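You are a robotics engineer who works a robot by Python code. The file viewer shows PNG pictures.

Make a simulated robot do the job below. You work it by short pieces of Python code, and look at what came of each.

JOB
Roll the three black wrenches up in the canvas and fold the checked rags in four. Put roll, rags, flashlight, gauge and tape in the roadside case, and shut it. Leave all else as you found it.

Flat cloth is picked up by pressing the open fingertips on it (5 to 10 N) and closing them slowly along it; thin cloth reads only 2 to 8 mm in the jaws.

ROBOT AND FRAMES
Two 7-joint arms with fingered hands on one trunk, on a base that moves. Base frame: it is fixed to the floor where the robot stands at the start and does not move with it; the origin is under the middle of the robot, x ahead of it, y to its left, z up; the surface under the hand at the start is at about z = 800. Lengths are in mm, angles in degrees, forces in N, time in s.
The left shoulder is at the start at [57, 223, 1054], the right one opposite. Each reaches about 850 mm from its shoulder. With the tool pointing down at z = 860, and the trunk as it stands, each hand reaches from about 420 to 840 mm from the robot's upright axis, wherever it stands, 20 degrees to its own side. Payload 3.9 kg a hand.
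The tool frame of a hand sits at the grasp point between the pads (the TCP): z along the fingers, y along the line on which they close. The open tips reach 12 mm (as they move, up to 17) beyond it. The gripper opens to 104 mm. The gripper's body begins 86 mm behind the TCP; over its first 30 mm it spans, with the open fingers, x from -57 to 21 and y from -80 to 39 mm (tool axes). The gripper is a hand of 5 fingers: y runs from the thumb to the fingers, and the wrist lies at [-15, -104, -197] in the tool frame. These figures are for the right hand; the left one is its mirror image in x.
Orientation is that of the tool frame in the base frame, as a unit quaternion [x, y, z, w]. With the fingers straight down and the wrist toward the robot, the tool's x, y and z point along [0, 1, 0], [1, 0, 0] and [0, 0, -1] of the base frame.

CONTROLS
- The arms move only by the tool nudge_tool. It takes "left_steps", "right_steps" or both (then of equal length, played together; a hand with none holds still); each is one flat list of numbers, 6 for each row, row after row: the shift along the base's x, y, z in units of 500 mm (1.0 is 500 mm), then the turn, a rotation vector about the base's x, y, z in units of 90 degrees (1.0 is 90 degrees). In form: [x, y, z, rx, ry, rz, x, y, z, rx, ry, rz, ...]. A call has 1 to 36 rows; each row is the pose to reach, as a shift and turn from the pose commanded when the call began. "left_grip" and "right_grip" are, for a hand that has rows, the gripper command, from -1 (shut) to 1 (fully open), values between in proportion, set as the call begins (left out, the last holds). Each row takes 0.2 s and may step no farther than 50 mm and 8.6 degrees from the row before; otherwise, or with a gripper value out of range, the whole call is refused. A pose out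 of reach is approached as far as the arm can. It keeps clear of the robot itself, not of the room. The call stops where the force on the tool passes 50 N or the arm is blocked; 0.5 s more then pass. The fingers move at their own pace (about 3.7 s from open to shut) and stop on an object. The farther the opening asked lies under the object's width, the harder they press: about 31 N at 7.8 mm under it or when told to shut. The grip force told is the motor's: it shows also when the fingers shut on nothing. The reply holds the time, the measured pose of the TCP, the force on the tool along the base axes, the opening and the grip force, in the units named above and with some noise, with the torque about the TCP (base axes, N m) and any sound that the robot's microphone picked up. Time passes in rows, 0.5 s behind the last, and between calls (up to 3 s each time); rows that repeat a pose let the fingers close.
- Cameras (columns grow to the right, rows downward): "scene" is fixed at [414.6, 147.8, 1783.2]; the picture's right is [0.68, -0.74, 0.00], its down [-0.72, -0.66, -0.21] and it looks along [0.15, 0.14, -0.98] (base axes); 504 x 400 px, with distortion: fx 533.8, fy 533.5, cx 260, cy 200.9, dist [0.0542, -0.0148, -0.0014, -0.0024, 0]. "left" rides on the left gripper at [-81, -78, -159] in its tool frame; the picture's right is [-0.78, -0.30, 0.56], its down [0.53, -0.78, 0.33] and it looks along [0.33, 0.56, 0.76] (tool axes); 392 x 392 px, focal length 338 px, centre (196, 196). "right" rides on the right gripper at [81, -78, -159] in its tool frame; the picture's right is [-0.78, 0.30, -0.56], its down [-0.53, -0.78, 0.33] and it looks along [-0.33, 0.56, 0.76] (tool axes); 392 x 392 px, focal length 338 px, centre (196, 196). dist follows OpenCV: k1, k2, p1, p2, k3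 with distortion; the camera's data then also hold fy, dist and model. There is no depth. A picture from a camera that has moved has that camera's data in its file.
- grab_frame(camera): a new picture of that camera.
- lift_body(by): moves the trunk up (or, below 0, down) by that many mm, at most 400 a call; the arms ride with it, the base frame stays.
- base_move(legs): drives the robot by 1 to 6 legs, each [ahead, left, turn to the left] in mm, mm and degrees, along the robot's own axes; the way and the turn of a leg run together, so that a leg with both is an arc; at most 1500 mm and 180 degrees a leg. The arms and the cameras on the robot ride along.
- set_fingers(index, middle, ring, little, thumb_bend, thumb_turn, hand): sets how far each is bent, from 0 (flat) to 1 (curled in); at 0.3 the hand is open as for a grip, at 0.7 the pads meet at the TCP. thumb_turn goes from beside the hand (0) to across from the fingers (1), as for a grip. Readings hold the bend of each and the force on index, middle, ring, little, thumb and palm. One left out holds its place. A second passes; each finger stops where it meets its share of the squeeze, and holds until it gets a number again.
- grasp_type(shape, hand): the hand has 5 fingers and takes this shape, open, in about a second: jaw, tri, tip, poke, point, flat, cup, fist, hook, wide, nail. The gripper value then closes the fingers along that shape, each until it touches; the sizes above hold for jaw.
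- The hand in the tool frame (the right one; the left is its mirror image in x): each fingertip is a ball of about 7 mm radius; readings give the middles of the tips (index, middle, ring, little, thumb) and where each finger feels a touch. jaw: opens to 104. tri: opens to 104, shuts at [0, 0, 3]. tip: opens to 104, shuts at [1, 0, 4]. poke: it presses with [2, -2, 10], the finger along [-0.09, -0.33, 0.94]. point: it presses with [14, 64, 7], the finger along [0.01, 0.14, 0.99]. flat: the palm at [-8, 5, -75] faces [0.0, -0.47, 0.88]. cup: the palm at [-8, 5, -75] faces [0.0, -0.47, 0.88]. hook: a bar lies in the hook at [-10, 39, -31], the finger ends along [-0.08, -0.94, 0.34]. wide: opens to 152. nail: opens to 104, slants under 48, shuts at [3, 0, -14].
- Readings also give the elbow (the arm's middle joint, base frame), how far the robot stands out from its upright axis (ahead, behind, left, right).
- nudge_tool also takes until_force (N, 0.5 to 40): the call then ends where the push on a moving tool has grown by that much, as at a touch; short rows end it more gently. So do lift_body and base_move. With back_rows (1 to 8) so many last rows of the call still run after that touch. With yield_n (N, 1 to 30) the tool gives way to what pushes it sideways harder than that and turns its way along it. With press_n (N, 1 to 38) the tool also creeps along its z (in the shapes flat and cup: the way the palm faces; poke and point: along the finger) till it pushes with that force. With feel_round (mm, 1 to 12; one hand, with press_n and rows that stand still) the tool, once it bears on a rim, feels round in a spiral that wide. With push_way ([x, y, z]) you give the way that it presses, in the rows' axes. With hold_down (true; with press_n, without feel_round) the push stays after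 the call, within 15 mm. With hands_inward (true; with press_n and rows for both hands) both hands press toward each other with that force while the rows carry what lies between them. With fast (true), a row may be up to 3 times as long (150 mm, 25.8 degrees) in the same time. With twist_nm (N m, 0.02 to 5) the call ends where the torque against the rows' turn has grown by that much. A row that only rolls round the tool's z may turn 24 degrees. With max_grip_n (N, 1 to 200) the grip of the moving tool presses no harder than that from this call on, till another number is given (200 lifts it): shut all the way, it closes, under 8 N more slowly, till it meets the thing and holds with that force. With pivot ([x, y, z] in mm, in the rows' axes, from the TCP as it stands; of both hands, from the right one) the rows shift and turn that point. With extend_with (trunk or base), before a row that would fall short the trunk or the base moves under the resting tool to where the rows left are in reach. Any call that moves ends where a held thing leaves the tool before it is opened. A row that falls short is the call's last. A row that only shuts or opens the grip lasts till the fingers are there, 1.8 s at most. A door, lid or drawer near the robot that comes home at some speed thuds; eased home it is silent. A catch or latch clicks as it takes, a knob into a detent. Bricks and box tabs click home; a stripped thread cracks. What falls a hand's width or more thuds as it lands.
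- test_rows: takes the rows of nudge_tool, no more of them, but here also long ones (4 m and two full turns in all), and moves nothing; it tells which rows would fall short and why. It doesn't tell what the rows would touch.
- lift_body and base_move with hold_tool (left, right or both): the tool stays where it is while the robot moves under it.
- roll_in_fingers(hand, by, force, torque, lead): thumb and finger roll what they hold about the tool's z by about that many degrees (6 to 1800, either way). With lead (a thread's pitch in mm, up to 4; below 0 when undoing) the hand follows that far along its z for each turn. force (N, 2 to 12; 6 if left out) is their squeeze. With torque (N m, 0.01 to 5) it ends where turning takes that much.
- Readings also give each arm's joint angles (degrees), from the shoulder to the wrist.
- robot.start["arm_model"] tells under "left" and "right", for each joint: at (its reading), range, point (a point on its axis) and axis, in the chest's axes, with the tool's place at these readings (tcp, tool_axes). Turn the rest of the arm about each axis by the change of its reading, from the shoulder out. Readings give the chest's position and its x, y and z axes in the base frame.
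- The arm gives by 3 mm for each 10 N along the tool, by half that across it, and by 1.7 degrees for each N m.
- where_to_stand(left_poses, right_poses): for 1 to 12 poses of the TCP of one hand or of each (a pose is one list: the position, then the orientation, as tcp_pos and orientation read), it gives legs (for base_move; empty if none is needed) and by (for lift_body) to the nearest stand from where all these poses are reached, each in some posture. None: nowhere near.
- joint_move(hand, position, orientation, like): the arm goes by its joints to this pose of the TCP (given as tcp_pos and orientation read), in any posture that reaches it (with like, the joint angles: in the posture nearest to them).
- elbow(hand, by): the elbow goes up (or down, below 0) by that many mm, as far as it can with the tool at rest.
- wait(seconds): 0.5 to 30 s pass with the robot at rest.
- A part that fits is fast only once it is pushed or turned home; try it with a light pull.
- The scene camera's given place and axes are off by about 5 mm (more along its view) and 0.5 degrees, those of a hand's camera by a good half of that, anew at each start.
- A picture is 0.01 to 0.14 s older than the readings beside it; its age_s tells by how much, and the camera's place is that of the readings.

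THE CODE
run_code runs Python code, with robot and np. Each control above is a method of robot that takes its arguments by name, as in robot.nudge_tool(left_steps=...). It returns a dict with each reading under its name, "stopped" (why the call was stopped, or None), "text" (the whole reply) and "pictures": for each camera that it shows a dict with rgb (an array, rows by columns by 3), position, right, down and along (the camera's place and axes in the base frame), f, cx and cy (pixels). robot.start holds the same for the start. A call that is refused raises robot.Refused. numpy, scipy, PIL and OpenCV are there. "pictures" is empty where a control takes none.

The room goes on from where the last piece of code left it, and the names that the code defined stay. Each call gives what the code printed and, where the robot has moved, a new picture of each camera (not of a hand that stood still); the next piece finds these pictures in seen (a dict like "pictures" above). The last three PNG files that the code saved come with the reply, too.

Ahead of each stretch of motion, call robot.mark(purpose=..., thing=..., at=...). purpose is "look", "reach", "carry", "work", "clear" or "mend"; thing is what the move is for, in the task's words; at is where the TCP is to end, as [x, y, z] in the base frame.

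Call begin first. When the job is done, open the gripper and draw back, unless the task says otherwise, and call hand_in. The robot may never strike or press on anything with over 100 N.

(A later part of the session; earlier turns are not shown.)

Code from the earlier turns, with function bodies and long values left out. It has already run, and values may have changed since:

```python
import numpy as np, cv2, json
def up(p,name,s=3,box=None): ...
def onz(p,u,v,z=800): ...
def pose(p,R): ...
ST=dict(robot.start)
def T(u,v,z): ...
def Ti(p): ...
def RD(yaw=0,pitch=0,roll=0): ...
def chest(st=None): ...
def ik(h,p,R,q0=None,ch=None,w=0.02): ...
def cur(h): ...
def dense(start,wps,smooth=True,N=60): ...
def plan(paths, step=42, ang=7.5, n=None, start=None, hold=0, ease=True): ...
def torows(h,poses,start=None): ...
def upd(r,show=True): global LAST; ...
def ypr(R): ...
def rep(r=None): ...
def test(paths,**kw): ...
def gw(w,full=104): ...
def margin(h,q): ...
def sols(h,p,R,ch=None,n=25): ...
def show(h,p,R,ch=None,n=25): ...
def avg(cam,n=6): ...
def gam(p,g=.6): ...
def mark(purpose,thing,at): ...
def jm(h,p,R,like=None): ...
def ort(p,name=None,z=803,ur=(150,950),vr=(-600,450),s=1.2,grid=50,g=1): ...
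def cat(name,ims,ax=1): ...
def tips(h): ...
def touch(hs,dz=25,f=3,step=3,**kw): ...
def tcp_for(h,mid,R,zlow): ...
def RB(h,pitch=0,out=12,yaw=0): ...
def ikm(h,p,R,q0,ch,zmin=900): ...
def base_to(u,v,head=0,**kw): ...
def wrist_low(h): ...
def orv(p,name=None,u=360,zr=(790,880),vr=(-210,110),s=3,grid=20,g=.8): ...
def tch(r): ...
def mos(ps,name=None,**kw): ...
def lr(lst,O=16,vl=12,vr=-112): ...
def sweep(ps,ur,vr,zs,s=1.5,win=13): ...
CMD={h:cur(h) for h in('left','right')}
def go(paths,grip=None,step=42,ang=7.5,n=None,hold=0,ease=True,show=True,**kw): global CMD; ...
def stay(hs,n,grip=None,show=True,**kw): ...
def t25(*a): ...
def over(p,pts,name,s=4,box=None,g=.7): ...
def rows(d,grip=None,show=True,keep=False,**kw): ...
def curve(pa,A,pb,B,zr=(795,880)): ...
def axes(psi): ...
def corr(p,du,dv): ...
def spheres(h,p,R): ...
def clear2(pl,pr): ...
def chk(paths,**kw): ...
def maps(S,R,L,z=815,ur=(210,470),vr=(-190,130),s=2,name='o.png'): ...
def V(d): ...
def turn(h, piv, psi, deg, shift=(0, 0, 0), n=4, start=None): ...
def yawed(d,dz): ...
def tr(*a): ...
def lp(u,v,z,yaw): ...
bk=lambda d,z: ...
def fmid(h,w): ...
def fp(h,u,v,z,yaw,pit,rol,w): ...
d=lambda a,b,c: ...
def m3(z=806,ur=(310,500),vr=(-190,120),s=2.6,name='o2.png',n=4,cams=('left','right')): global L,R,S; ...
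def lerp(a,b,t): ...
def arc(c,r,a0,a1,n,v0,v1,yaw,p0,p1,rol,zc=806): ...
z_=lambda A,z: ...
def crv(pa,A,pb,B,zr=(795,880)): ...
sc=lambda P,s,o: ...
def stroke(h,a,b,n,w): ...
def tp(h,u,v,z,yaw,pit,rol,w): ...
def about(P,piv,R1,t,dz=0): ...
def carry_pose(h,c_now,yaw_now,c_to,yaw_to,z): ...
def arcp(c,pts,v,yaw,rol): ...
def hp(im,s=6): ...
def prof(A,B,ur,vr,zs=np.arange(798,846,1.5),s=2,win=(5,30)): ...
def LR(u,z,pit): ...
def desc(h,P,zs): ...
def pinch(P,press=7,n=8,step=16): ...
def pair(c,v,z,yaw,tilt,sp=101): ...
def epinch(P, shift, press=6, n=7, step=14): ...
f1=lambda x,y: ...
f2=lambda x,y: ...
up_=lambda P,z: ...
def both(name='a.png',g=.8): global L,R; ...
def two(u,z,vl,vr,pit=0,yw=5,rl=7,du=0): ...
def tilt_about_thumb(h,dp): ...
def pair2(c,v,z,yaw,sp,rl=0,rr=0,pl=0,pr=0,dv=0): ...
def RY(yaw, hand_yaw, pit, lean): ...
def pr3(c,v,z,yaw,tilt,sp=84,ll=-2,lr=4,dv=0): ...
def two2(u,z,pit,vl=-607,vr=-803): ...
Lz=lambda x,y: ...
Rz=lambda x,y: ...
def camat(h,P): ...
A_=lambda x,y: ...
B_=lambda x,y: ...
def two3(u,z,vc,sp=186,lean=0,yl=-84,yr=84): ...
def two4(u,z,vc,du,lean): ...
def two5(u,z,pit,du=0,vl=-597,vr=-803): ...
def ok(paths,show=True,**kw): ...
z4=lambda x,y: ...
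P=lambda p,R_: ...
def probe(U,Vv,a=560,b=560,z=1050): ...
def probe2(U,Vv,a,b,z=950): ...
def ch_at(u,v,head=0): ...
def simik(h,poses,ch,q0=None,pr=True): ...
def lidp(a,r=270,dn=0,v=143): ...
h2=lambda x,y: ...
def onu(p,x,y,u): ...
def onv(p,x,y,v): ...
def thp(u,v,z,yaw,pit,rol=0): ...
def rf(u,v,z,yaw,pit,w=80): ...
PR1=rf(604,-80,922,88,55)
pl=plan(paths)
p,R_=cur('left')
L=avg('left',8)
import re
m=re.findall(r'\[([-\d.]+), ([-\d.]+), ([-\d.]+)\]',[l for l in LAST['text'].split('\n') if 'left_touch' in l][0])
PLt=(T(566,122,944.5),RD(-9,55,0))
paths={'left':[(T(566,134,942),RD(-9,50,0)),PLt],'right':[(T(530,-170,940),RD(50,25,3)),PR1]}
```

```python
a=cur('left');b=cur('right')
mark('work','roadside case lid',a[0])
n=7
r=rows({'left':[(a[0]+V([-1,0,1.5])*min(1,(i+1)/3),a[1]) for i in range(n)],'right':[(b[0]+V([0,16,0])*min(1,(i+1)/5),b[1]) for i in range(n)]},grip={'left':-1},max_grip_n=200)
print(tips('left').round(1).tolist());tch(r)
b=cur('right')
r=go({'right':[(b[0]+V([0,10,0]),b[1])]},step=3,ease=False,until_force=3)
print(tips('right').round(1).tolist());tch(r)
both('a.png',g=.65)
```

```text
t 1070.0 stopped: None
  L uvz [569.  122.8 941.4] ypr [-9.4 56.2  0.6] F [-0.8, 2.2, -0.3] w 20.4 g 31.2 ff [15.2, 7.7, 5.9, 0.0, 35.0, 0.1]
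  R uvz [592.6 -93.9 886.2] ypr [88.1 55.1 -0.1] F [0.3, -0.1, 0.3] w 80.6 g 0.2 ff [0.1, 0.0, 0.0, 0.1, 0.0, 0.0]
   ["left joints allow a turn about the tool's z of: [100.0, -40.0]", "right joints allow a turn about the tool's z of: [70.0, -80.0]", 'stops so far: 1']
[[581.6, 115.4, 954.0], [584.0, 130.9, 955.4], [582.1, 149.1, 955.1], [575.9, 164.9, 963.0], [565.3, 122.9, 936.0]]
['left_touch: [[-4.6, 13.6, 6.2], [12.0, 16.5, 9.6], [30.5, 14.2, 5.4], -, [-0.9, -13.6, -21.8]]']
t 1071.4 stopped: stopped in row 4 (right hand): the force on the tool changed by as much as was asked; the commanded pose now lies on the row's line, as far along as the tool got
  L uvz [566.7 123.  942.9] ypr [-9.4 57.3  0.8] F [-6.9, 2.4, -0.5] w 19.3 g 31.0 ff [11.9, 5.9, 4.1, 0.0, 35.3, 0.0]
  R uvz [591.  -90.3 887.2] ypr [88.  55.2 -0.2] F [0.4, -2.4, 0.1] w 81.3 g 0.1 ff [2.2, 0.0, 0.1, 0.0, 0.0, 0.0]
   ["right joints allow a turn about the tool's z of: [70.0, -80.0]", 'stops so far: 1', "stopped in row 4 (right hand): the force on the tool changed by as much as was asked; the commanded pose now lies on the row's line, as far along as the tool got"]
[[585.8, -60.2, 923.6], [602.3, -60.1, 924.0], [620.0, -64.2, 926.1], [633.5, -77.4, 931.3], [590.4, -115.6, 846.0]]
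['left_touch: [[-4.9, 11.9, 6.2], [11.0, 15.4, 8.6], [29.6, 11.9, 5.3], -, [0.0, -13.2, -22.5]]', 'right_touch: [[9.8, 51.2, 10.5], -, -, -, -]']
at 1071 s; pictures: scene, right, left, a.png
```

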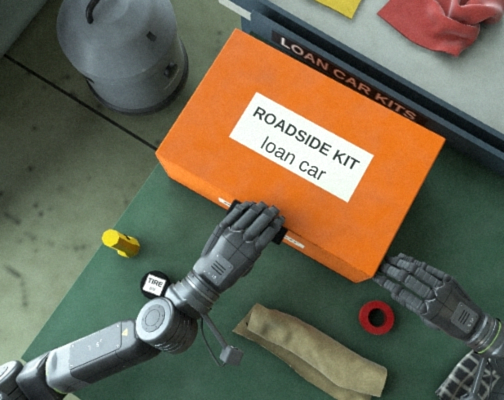

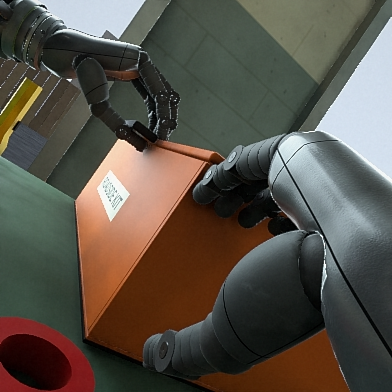

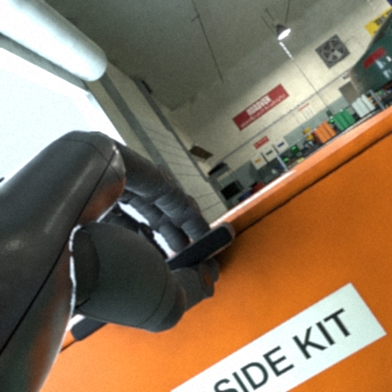

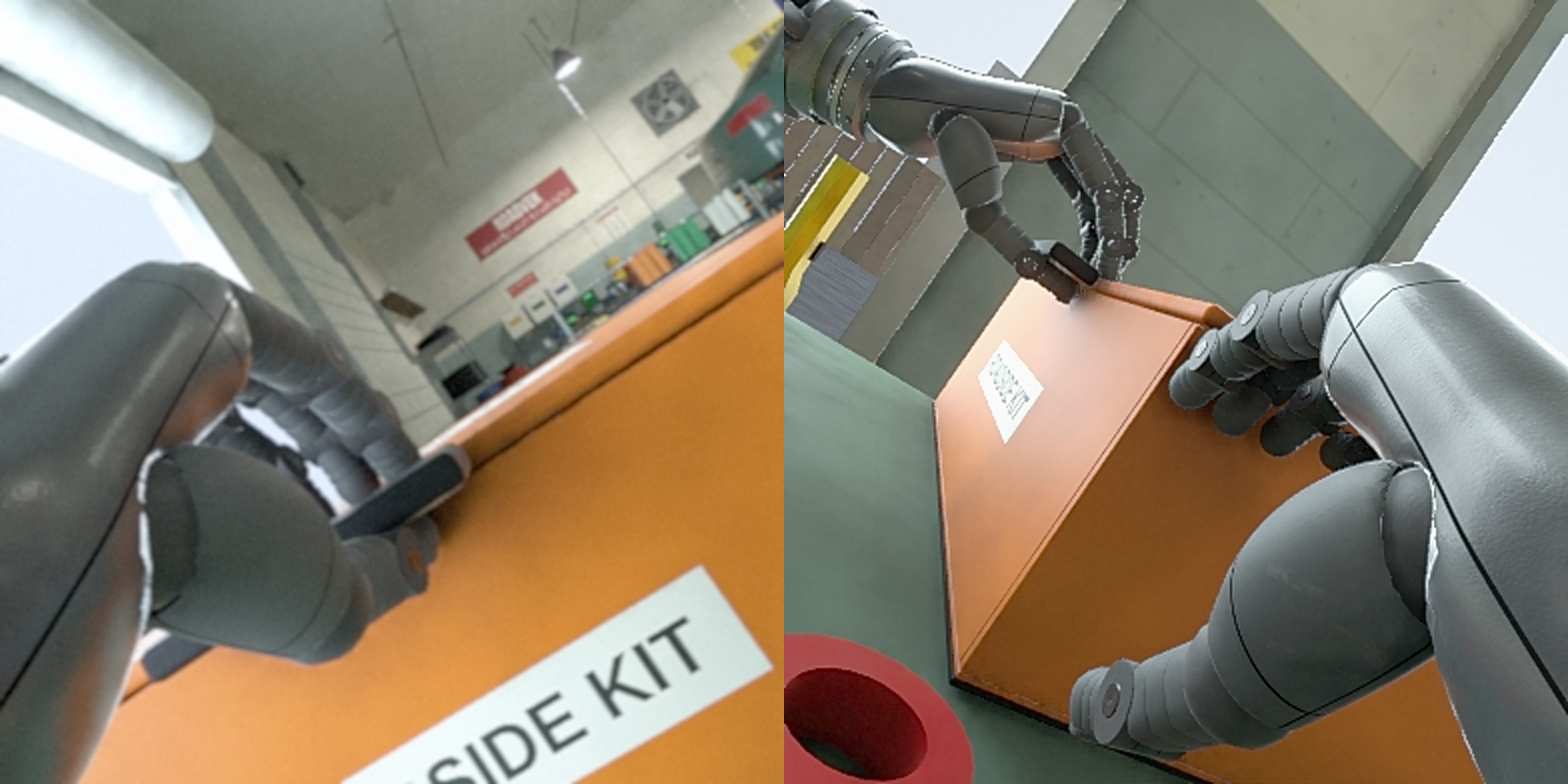

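```python
pw=V([0,np.cos(np.radians(18)),-np.sin(np.radians(18))])
mark('work','roadside case',cur('right')[0])
r=stay('right',6,None,press_n=22,push_way=[float(x) for x in pw],hold_down=True)
print(tips('right').round(1).tolist());tch(r)
both('a.png',g=.65)
```

```text
t 1073.1 stopped: None
  L uvz [567.3 129.1 942.4] ypr [-8.9 57.7  1.1] F [-10.9, 16.8, -4.7] w 19.7 g 30.6 ff [13.6, 7.5, 5.8, 0.0, 36.0, 0.0]
  R uvz [592.1 -80.  884.7] ypr [88.  56.4 -0. ] F [3.1, -16.9, 3.5] w 82.5 g 0.1 ff [16.9, 0.1, 0.0, 0.1, 0.0, 0.0]
   ["right joints allow a turn about the tool's z of: [70.0, -80.0]", 'stops so far: 1']
[[588.0, -50.4, 920.8], [603.6, -50.6, 922.1], [621.2, -54.7, 924.0], [634.8, -68.0, 929.0], [591.5, -104.4, 842.9]]
['left_touch: [[-3.1, 12.9, 5.1], [9.7, 13.7, 8.4], [29.4, 10.7, 6.1], -, [2.1, -15.2, -22.0]]', 'right_touch: [[9.1, 50.4, 10.8], -, -, -, -]']
at 1073 s; pictures: scene, right, left, a.png
```

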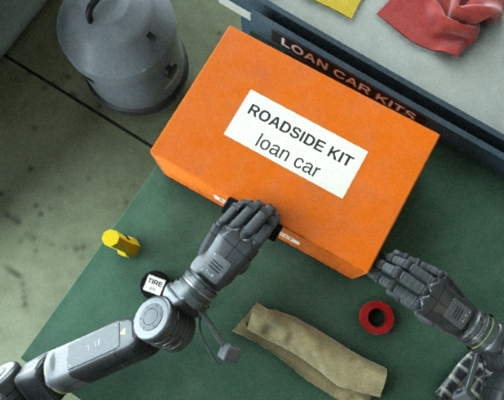

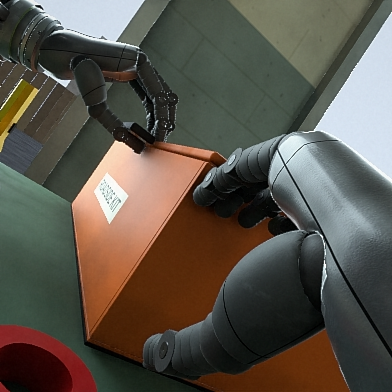

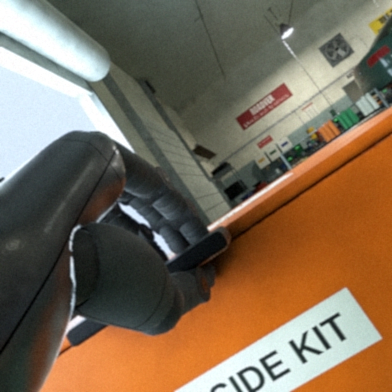

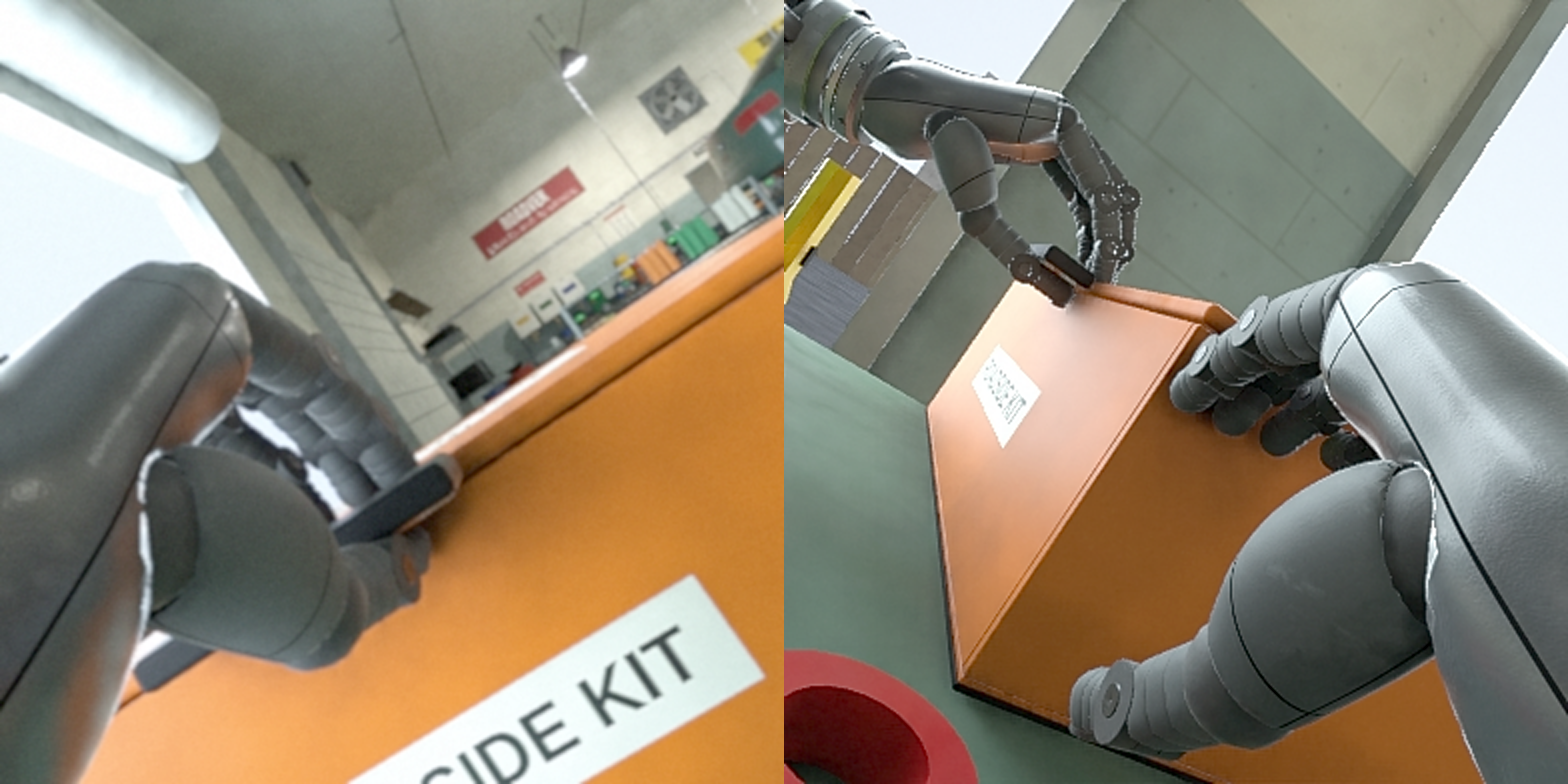

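```python
def rel(h,ds,**kw):
    st=[float(x) for d in ds for x in np.r_[V(d)/500,0,0,0]]
    r=upd(robot.nudge_tool(**{h+'_steps':st},**kw));CMD[h]=None;return r
mark('work','roadside case lid',cur('left')[0]+[0,0,18])
r=rel('left',[[-1.5,0,3],[-2.5,0,6],[-2.5,0,9],[-2.5,0,12],[-2,0,15],[-2,0,18]],until_force=22)
print([l for l in r['text'].split('\n') if 'sound' in l or 'heard' in l or 'click' in l or 'touch' in l])
both('a.png',g=.65)
```

```text
t 1074.8 stopped: None
  L uvz [567.3 133.  956.7] ypr [-8.1 56.7  0.8] F [-10.9, 21.4, -9.5] w 17.0 g 30.7 ff [16.7, 5.3, 3.0, 0.0, 37.6, 0.0]
  R uvz [594.4 -74.6 883.5] ypr [87.7 56.4  0.1] F [5.4, -16.9, 4.7] w 81.3 g 0.1 ff [18.6, 0.1, 0.1, 0.0, 0.1, 0.0]
   ["left joints allow a turn about the tool's z of: [100.0, -40.0]", 'stops so far: 1']
['left_touch: [[-6.3, 12.6, 2.4], [8.9, 12.8, 10.0], [27.3, 10.0, 3.9], -, [1.9, -13.4, -22.2]]', 'right_touch: [[9.6, 49.0, 10.6], -, -, -, -]']
at 1075 s; pictures: scene, right, left, a.png
```

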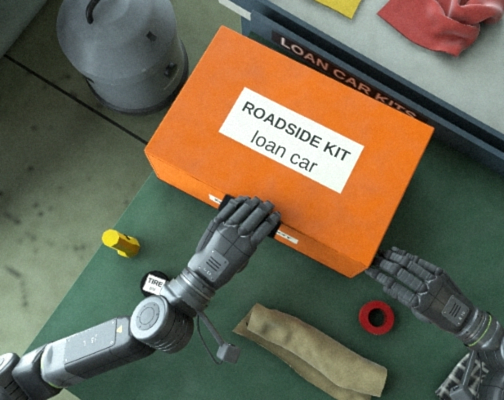

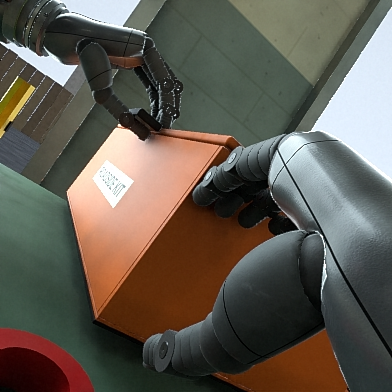

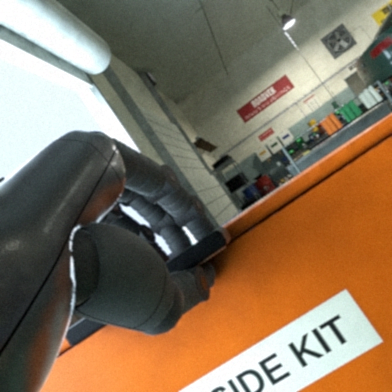

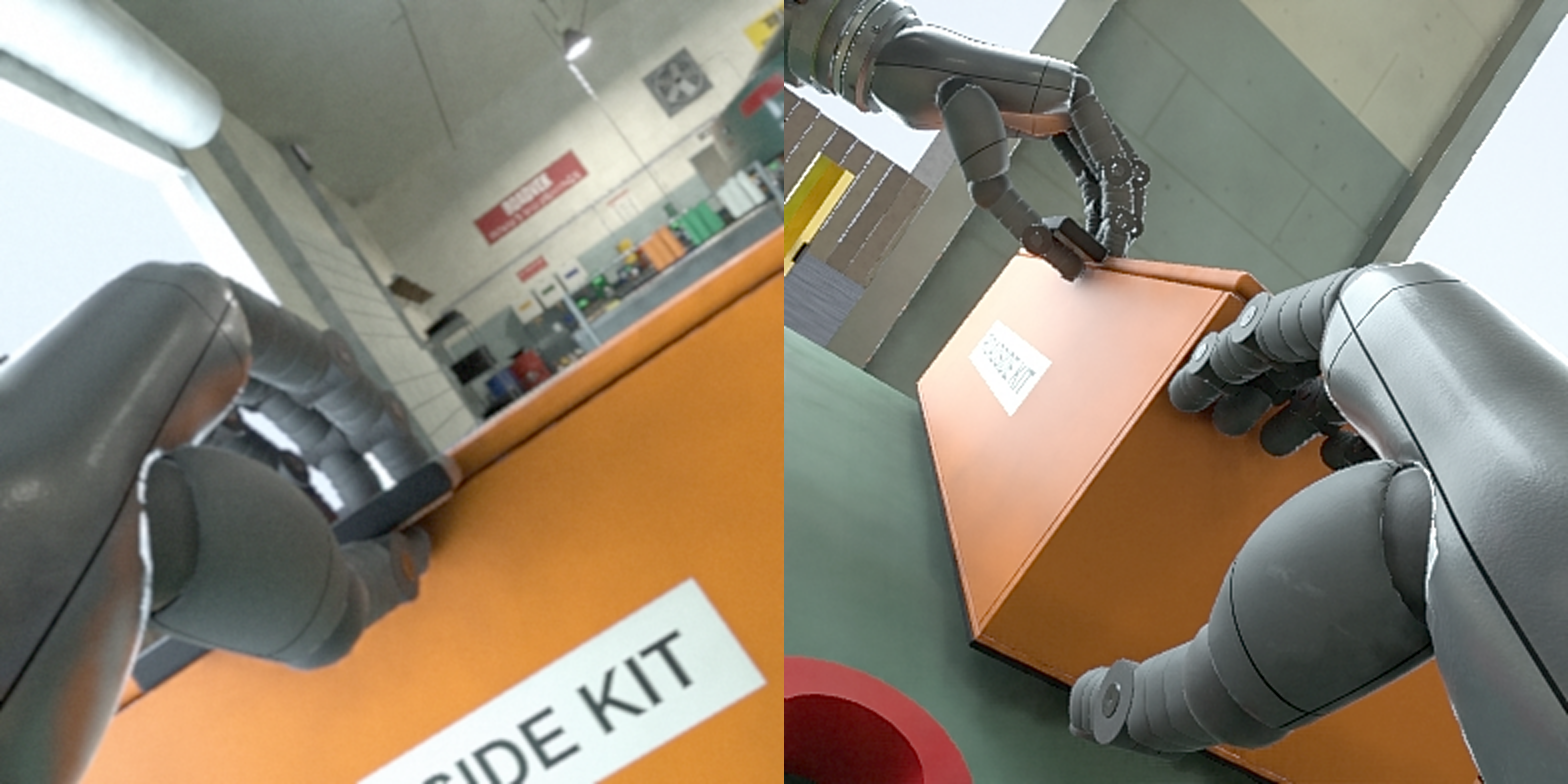

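```python
print(LAST['text'])
g=robot.grab_frame(camera='right');print(g['text'])
up(gam(avg('right',6),.6),'z.png',5,(90,90,290,260))
```

```text
time: 1074.8
left_tcp_pos: [534.4, 232.3, 956.7]
left_orientation: [0.613, 0.632, 0.346, 0.325]
left_ft_force: [-10.9, 21.4, -9.5]
left_wrist_torque: [-0.16, -0.73, -0.16]
left_width: 17.0
left_gripper_force: 30.7
left_shape: jaw
left_bend: [0.64, 0.64, 0.66, 0.65, 0.66, 1.0]
left_finger forces: [16.7, 5.3, 3.0, 0.0, 37.6, 0.0]
left_fingertips: [[-6.8, 15.4, 4.5], [10.7, 16.3, 1.9], [26.1, 12.8, 0.6], [42.9, 17.5, -11.9], [3.4, -8.1, 0.8]]
left_touch: [[-6.3, 12.6, 2.4], [8.9, 12.8, 10.0], [27.3, 10.0, 3.9], -, [1.9, -13.4, -22.2]]
left_joint angles: [3.9, 27.6, -23.6, 126.4, -31.9, -34.8, 52.1]
left_elbow: [55.0, 361.0, 875.0]
right_tcp_pos: [598.2, 32.9, 883.5]
right_orientation: [-0.061, 0.879, 0.471, -0.034]
right_ft_force: [5.4, -16.9, 4.7]
right_still pressing with: 22
right_wrist_torque: [0.78, 0.29, 0.03]
right_width: 81.3
right_gripper_force: 0.1
right_shape: jaw
right_bend: [0.4, 0.39, 0.4, 0.42, 0.38, 0.99]
right_finger forces: [18.6, 0.1, 0.1, 0.0, 0.1, 0.0]
right_fingertips: [[5.8, 44.8, 5.2], [-10.4, 47.6, 4.1], [-28.2, 47.3, 0.1], [-41.7, 45.7, -14.3], [-0.2, -48.3, 2.8]]
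right_touch: [[9.6, 49.0, 10.6], -, -, -, -]
right_joint angles: [45.3, 23.3, -40.6, 55.4, 137.4, -72.9, -97.7]
right_elbow: [368.0, -303.0, 955.0]
left joints allow a turn about the tool's z of: [100.0, -40.0]
trunk travel left (down, up): [-285.0, 107.0]
robot x, y, heading: [69.0, -7.9, 10.1]
stands out: [590.0, 380.0, 440.0, 420.0]
chest position: [54.2, -11.2, 1169.8]
chest axes: [[0.9839, 0.1733, -0.0431], [-0.1735, 0.9848, -0.001], [0.0423, 0.0085, 0.9991]]
stops so far: 1
taken
at 1075 s; pictures: z.png
```

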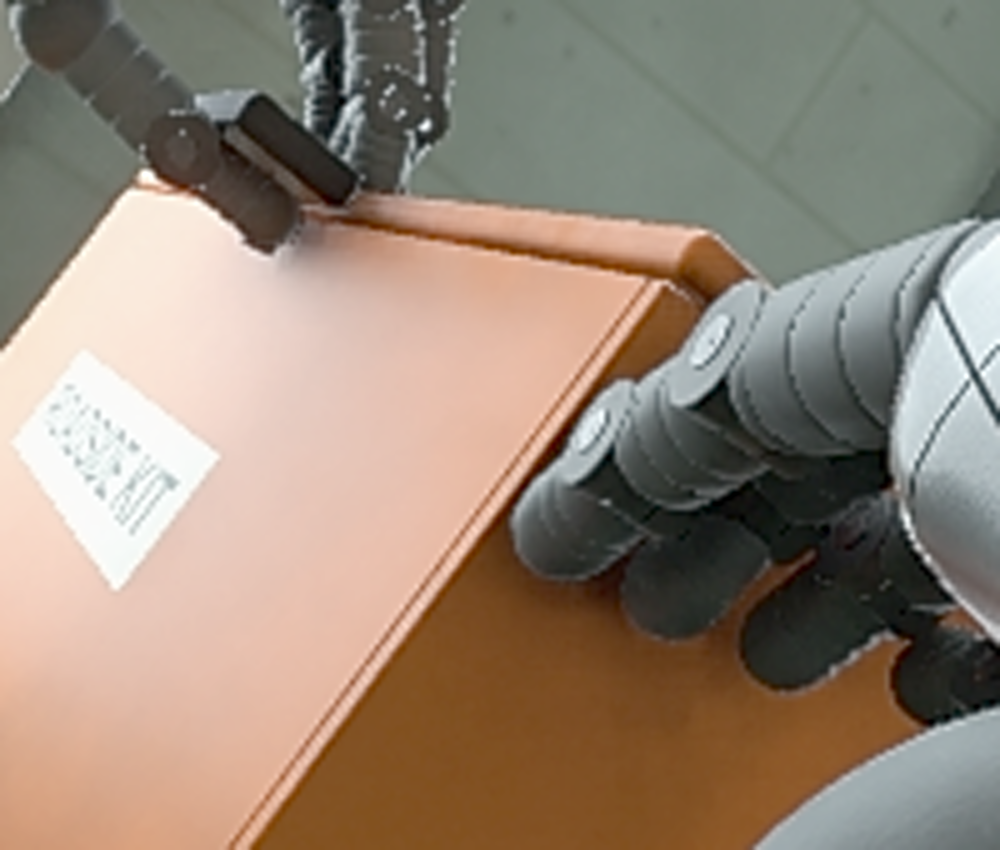

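```python
mark('mend','roadside case',T(566,123,943))
r=rel('left',[[0,0,-5],[0,0,-10],[0,-2,-15],[0,-4,-18]])
r=rel('right',[[0,-5,1],[0,-11,2],[0,-18,4],[0,-28,8]])
print(tips('left').round(1).tolist());print(tips('right').round(1).tolist());tch(r)
S=avg('scene',6);Sc=corr(S,5,-8)
up(S,'z.png',4,(140,10,460,300))
PR2=tp('right',594,-72,918,88,40,0,104)
paths={'right':[(fp('right',600,-72,985,88,46,0,100)),PR2]}
ok(paths,step=30);_=simik('right',plan(paths,step=30)['right'],chest())
```

```text
t 1076.1 stopped: None
  L uvz [563.1 130.5 946.7] ypr [-7.7 57.9  1.2] F [-19.1, 25.5, 2.1] w 17.8 g 31.2 ff [21.4, 9.5, 6.2, 0.1, 45.7, 0.0]
  R uvz [593.1 -72.6 879.1] ypr [87.4 55.6  0.1] F [8.1, -22.1, -1.4] w 78.5 g 0.1 ff [19.7, 3.9, 0.1, 0.1, 0.0, 0.1]
   ["left joints allow a turn about the tool's z of: [110.0, -40.0]", 'stops so far: 1']
t 1078.0 stopped: None
  L uvz [563.7 119.7 945.2] ypr [-8.7 57.9  0.8] F [-9.2, 1.8, -0.8] w 18.3 g 31.1 ff [19.4, 8.9, 7.0, 0.1, 38.6, 0.1]
  R uvz [592.3 -90.5 885.1] ypr [88.1 55.   0. ] F [0.2, 0.1, 0.1] w 81.3 g 0.0 ff [0.1, 0.0, 0.0, 0.1, 0.0, 0.0]
   ["right joints allow a turn about the tool's z of: [70.0, -80.0]", 'stops so far: 1']
[[575.0, 110.5, 956.9], [575.8, 127.5, 958.7], [574.8, 144.8, 957.8], [569.4, 162.0, 967.0], [560.3, 120.6, 938.3]]
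[[587.6, -60.6, 921.7], [605.0, -60.7, 922.3], [621.4, -64.2, 923.8], [634.7, -76.4, 932.1], [591.6, -115.8, 843.9]]
['left_touch: [[-8.0, 13.6, 3.9], [7.9, 13.7, 8.8], [30.4, 11.9, 6.0], -, [0.4, -13.6, -22.0]]']
min clear [197 108] 7 rows: every row is in reach
[591. -99. 899.] q [ 46.  27. -40.  59. 136. -73. -94.] err 0.0 0.0 elbow [ 304. -384.  964.] wrist [ 598. -320.  932.] d 568
[ 589. -110.  923.] q [ 48.  30. -41.  65. 135. -71. -88.] err 0.0 0.0 elbow [ 303. -402.  975.] wrist [ 596. -329.  966.] d 554
[ 588. -115.  947.] q [ 51.  34. -43.  70. 132. -69. -81.] err 0.0 0.0 elbow [ 306. -418.  993.] wrist [ 595. -329. 1009.] d 538
[590. -91. 955.] q [ 53.  32. -45.  73. 128. -66. -77.] err 0.0 0.0 elbow [ 316. -412. 1000.] wrist [ 597. -302. 1028.] d 531
[592. -64. 958.] q [ 55.  30. -48.  73. 126. -63. -74.] err 0.0 0.0 elbow [ 326. -400. 1003.] wrist [ 600. -274. 1036.] d 530
[595. -38. 958.] q [ 57.  28. -50.  73. 123. -61. -72.] err 0.0 0.0 elbow [ 336. -386. 1005.] wrist [ 602. -246. 1041.] d 530
[596. -28. 959.] q [ 57.  26. -50.  73. 122. -60. -71.] err 0.0 0.0 elbow [ 340. -380. 1006.] wrist [ 603. -235. 1043.] d 531
at 1078 s; pictures: scene, right, left, z.png
```

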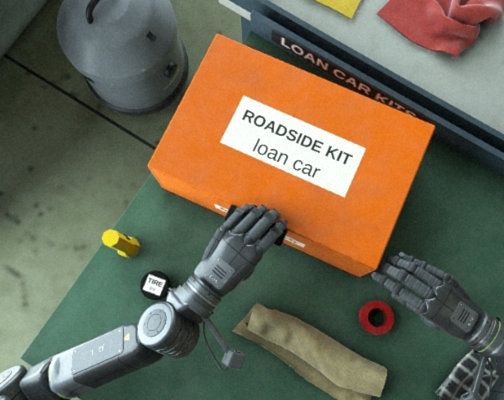

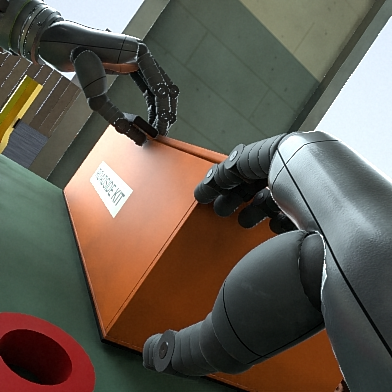

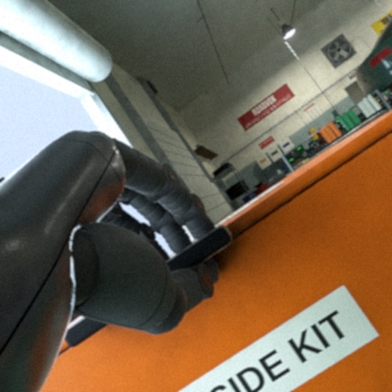

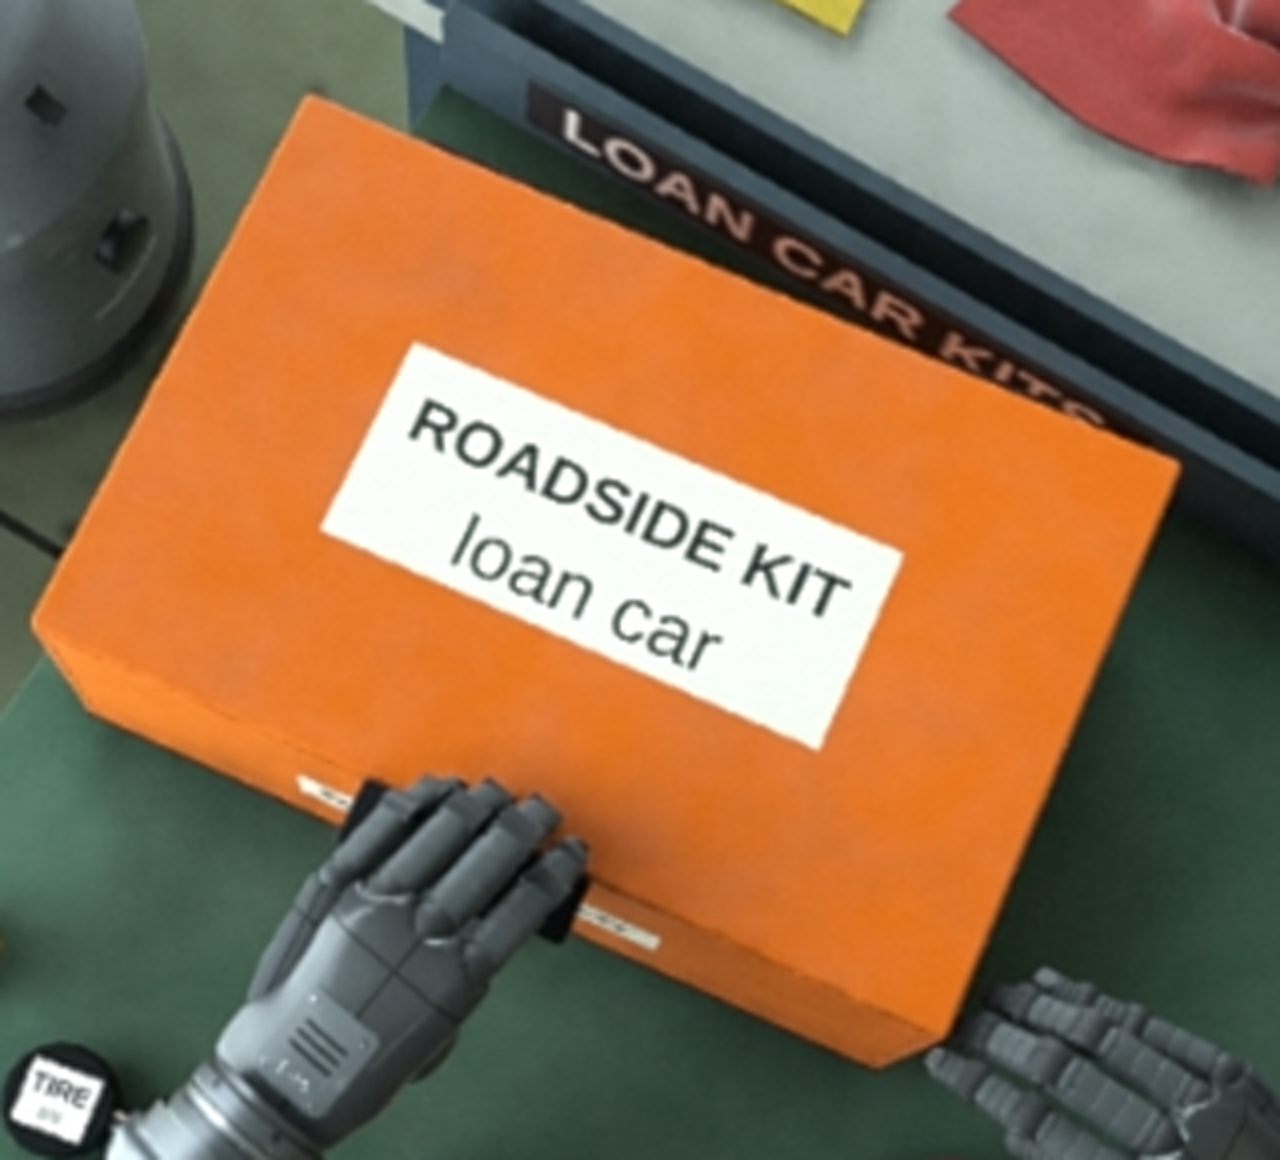

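```python
for n_,xy,z in [('BL',(310,95),948),('BR',(1182,462),948),('FR',(945,1035),948),('FL',(34,622),948),('FRb',(876,1068),800),('FLb',(88,708),800)]:
    print(n_,Ti(onz(Sc,*z4(*xy),z)).round(1))
for n_,xy,z in [('old BL',(388,72),948),('BR',(1224,518),948),('FR',(928,1070),948),('FL',(66,572),948)]:
    print(n_,Ti(onz(Sc,*z4(*xy),z)).round(1))
R=avg('right',6)
up(gam(R,.55),'z.png',5,(60,90,260,390))
print(Ti(onz(R,105,339,800)))
```

```text
BL [794.8 374.  948. ]
BR [848.4 -17.9 948. ]
FR [593.4 -52.6 948. ]
FL [541.1 341.3 948. ]
FRb [590.8 -54.1 800. ]
FLb [538.1 345.2 800. ]
old BL [821.5 351.8 948. ]
BR [836.4 -43.9 948. ]
FR [578.1 -53.8 948. ]
FL [565.3 342.4 948. ]
[594.9 -46.1 800. ]
at 1078 s; pictures: z.png
```

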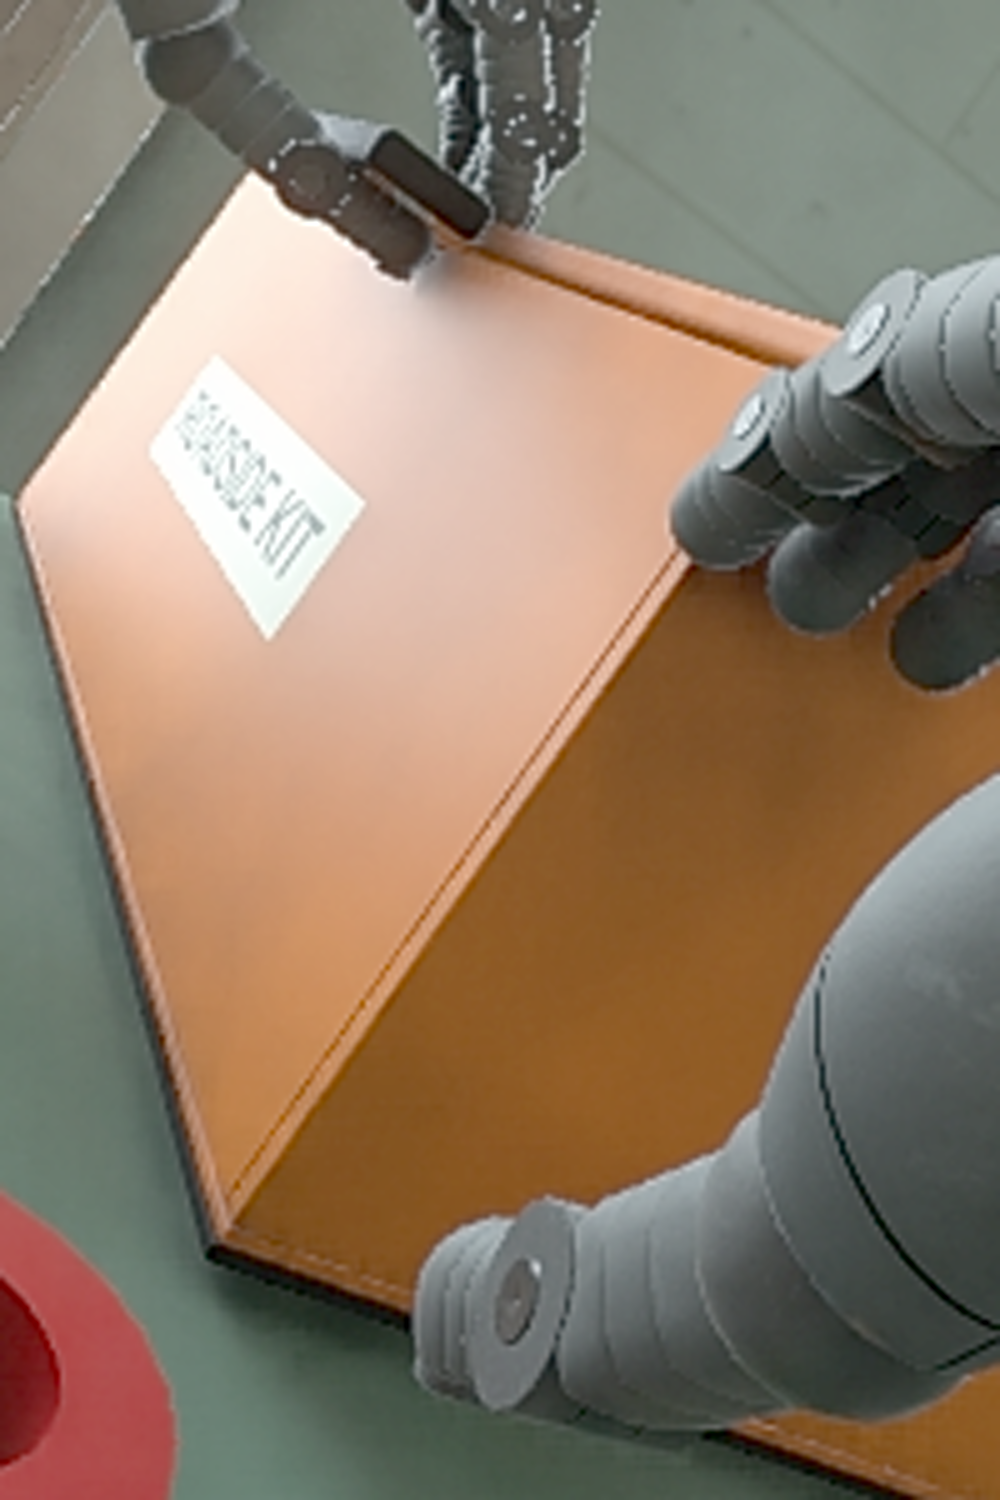

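```python
PR2=tp('right',609,-72,918,97,40,0,104)
PLt=(T(556.5,121,942.5),RD(-6,57,0))
paths={'left':[(T(559,120.5,943),RD(-7,57,0)),PLt],'right':[(fp('right',610,-72,985,92,46,0,100)),PR2]}
if ok(paths,step=30):
    mark('mend','roadside case',PR2[0])
    CMD['left']=(cur('left')[0]+V([3,0,0]),cur('left')[1])
    r=go(paths,step=30,grip={'left':gw(30),'right':1})
    print(tips('left').round(1).tolist());print(tips('right').round(1).tolist());tch(r)
both('a.png',g=.65)
S=avg('scene',6);Sc=corr(S,5,-8)
```

```text
min clear [204 114] 7 rows: every row is in reach
t 1080.6 stopped: None
  L uvz [556.9 120.3 941.2] ypr [-6.9 55.7 -0.1] F [-0.5, 2.3, 3.0] w 27.1 g 0.1 ff [0.9, 2.9, 0.0, 0.1, 0.0, 0.0]
  R uvz [603.8 -28.8 958.6] ypr [96.7 40.1  0. ] F [0.3, -0.1, 0.1] w 95.5 g 0.0 ff [0.0, 0.1, 0.0, 0.1, 0.1, 0.0]
   ["left joints allow a turn about the tool's z of: [310.0, -30.0]", "right joints allow a turn about the tool's z of: [50.0, -40.0]", 'stops so far: 1']
[[571.1, 111.8, 955.7], [570.0, 129.1, 955.9], [570.6, 145.9, 958.2], [563.8, 162.4, 966.1], [550.1, 121.3, 929.2]]
[[591.7, 15.5, 994.0], [609.4, 19.7, 993.1], [626.2, 19.8, 996.9], [643.4, 6.8, 1009.5], [609.1, -73.6, 919.5]]
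['left_touch: [[-7.9, 15.0, 3.8], [12.3, 15.3, 8.8], -, -, -]']
at 1084 s; pictures: scene, right, left, a.png
```

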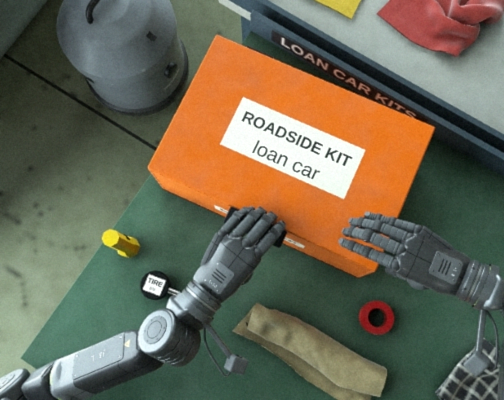

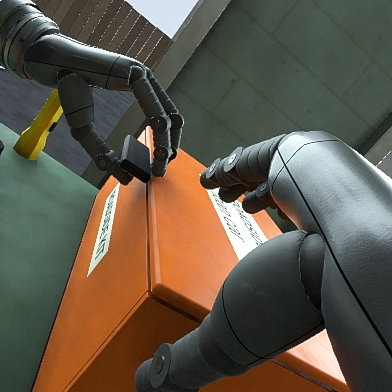

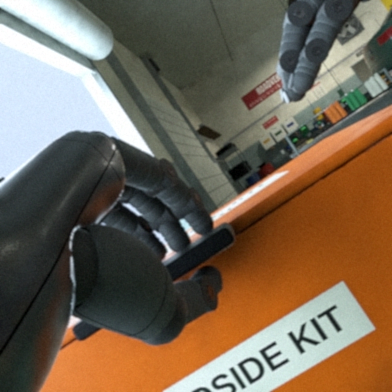

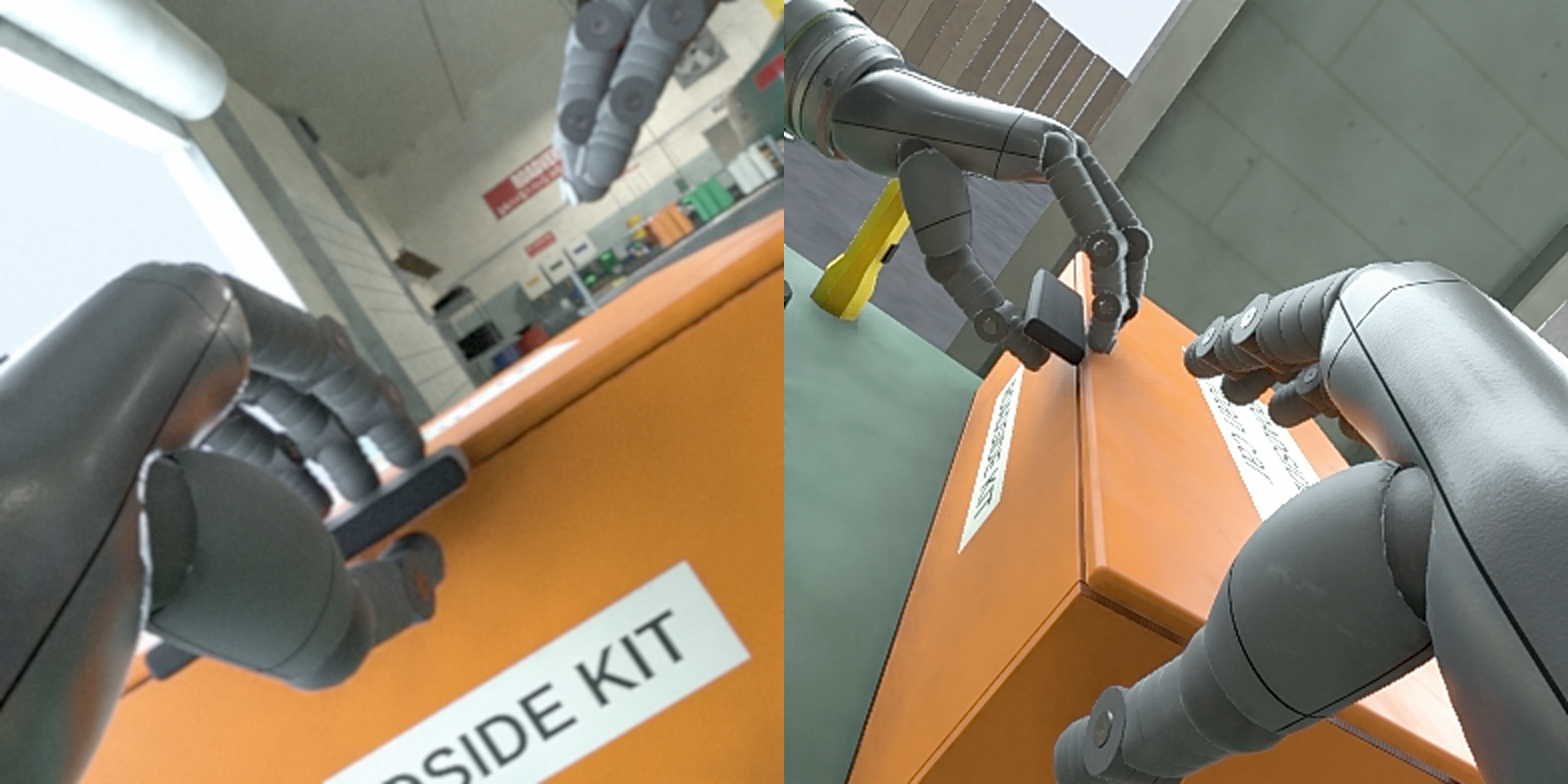

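```python
a=cur('left');b=cur('right');n=6
mark('work','roadside case',b[0]+V([-2,15,0]))
CMD['left']=a
r=rows({'left':[(a[0]+V([0,0,3])*min(1,(i+1)/3),a[1]) for i in range(n)],'right':[(b[0]+V([-1.3,10,0])*min(1,(i+1)/4),b[1]) for i in range(n)]},grip={'left':-1},max_grip_n=200)
print(tips('left').round(1).tolist());tch(r)
b=cur('right')
r=go({'right':[(b[0]+V([-1.6,12,0]),b[1])]},step=3,ease=False,until_force=3)
print(tips('right').round(1)[4].tolist());tch(r)
def pway(yaw,dn): 
    y,d=np.radians([yaw,dn]);return [float(x) for x in V([np.cos(y)*np.cos(d),np.sin(y)*np.cos(d),-np.sin(d)])]
r=stay('right',6,None,press_n=15,push_way=pway(101,35),hold_down=True)
print(tips('right').round(1)[4].tolist());tch(r)
Fu=lambda h:(Ti(np.array(ST[h+'_ft_force']))-Ti(np.zeros(3))).round(1)
print(Fu('left'),Fu('right'))
both('a.png',g=.65)
```

```text
t 1086.9 stopped: None
  L uvz [557.4 120.7 942.2] ypr [-6.3 56.2  0.1] F [-3.4, 5.3, -1.0] w 19.3 g 31.2 ff [14.6, 5.7, 5.6, 0.1, 31.4, 0.0]
  R uvz [602.8 -17.8 959. ] ypr [96.8 40.   0. ] F [0.2, 0.0, 0.1] w 95.5 g 0.2 ff [0.0, 0.1, 0.1, 0.0, 0.1, 0.0]
   ["left joints allow a turn about the tool's z of: [310.0, -30.0]", "right joints allow a turn about the tool's z of: [50.0, -50.0]", 'stops so far: 1']
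[[570.1, 113.1, 956.0], [572.2, 130.1, 956.3], [569.1, 147.8, 955.7], [561.4, 164.0, 962.9], [555.3, 120.4, 937.2]]
['left_touch: [[-6.3, 15.4, 3.9], [13.4, 15.6, 9.9], [29.9, 13.0, 5.6], -, [-0.3, -11.3, -18.2]]']
t 1088.9 stopped: stopped in row 5 (right hand): the force on the tool changed by as much as was asked; the commanded pose now lies on the row's line, as far along as the tool got
  L uvz [557.2 120.7 941.8] ypr [-6.2 57.   0.1] F [-4.1, 4.4, -0.4] w 18.9 g 30.6 ff [14.1, 5.3, 4.2, 0.1, 29.5, 0.0]
  R uvz [601.9  -8.9 958.5] ypr [96.8 39.8  0. ] F [1.6, -2.8, -0.1] w 96.4 g 0.0 ff [0.0, 0.0, 0.0, 0.0, 3.1, 0.0]
   ["right joints allow a turn about the tool's z of: [50.0, -50.0]", 'stops so far: 1', "stopped in row 5 (right hand): the force on the tool changed by as much as was asked; the commanded pose now lies on the row's line, as far along as the tool got"]
[606.2, -54.8, 919.1]
['left_touch: [[-6.9, 15.6, 5.0], [12.7, 16.4, 8.2], [30.1, 13.0, 6.1], -, [0.1, -10.8, -18.5]]', 'right_touch: [-, -, -, -, [-0.1, -57.2, 5.0]]']
t 1090.8 stopped: None
  L uvz [554.9 124.1 942.1] ypr [-5.9 57.2  0.2] F [-10.9, 11.1, -0.5] w 18.9 g 31.0 ff [13.9, 7.0, 4.6, 0.1, 31.7, 0.0]
  R uvz [600.2  -3.2 954.4] ypr [96.5 38.9 -0.2] F [4.0, -10.0, 3.7] w 93.7 g 0.1 ff [0.0, 0.0, 0.1, 0.1, 10.6, 0.1]
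   ["right joints allow a turn about the tool's z of: [50.0, -50.0]", 'stops so far: 1']
[606.1, -49.8, 916.7]
['left_touch: [[-5.7, 13.6, 3.8], [12.8, 14.5, 7.6], [30.5, 12.3, 5.9], -, [1.4, -11.8, -17.9]]', 'right_touch: [-, -, -, -, [-0.4, -56.7, 4.5]]']
[-8.7 12.9 -0.5] [  2.1 -10.6   3.7]
at 1092 s; pictures: scene, right, left, a.png
```

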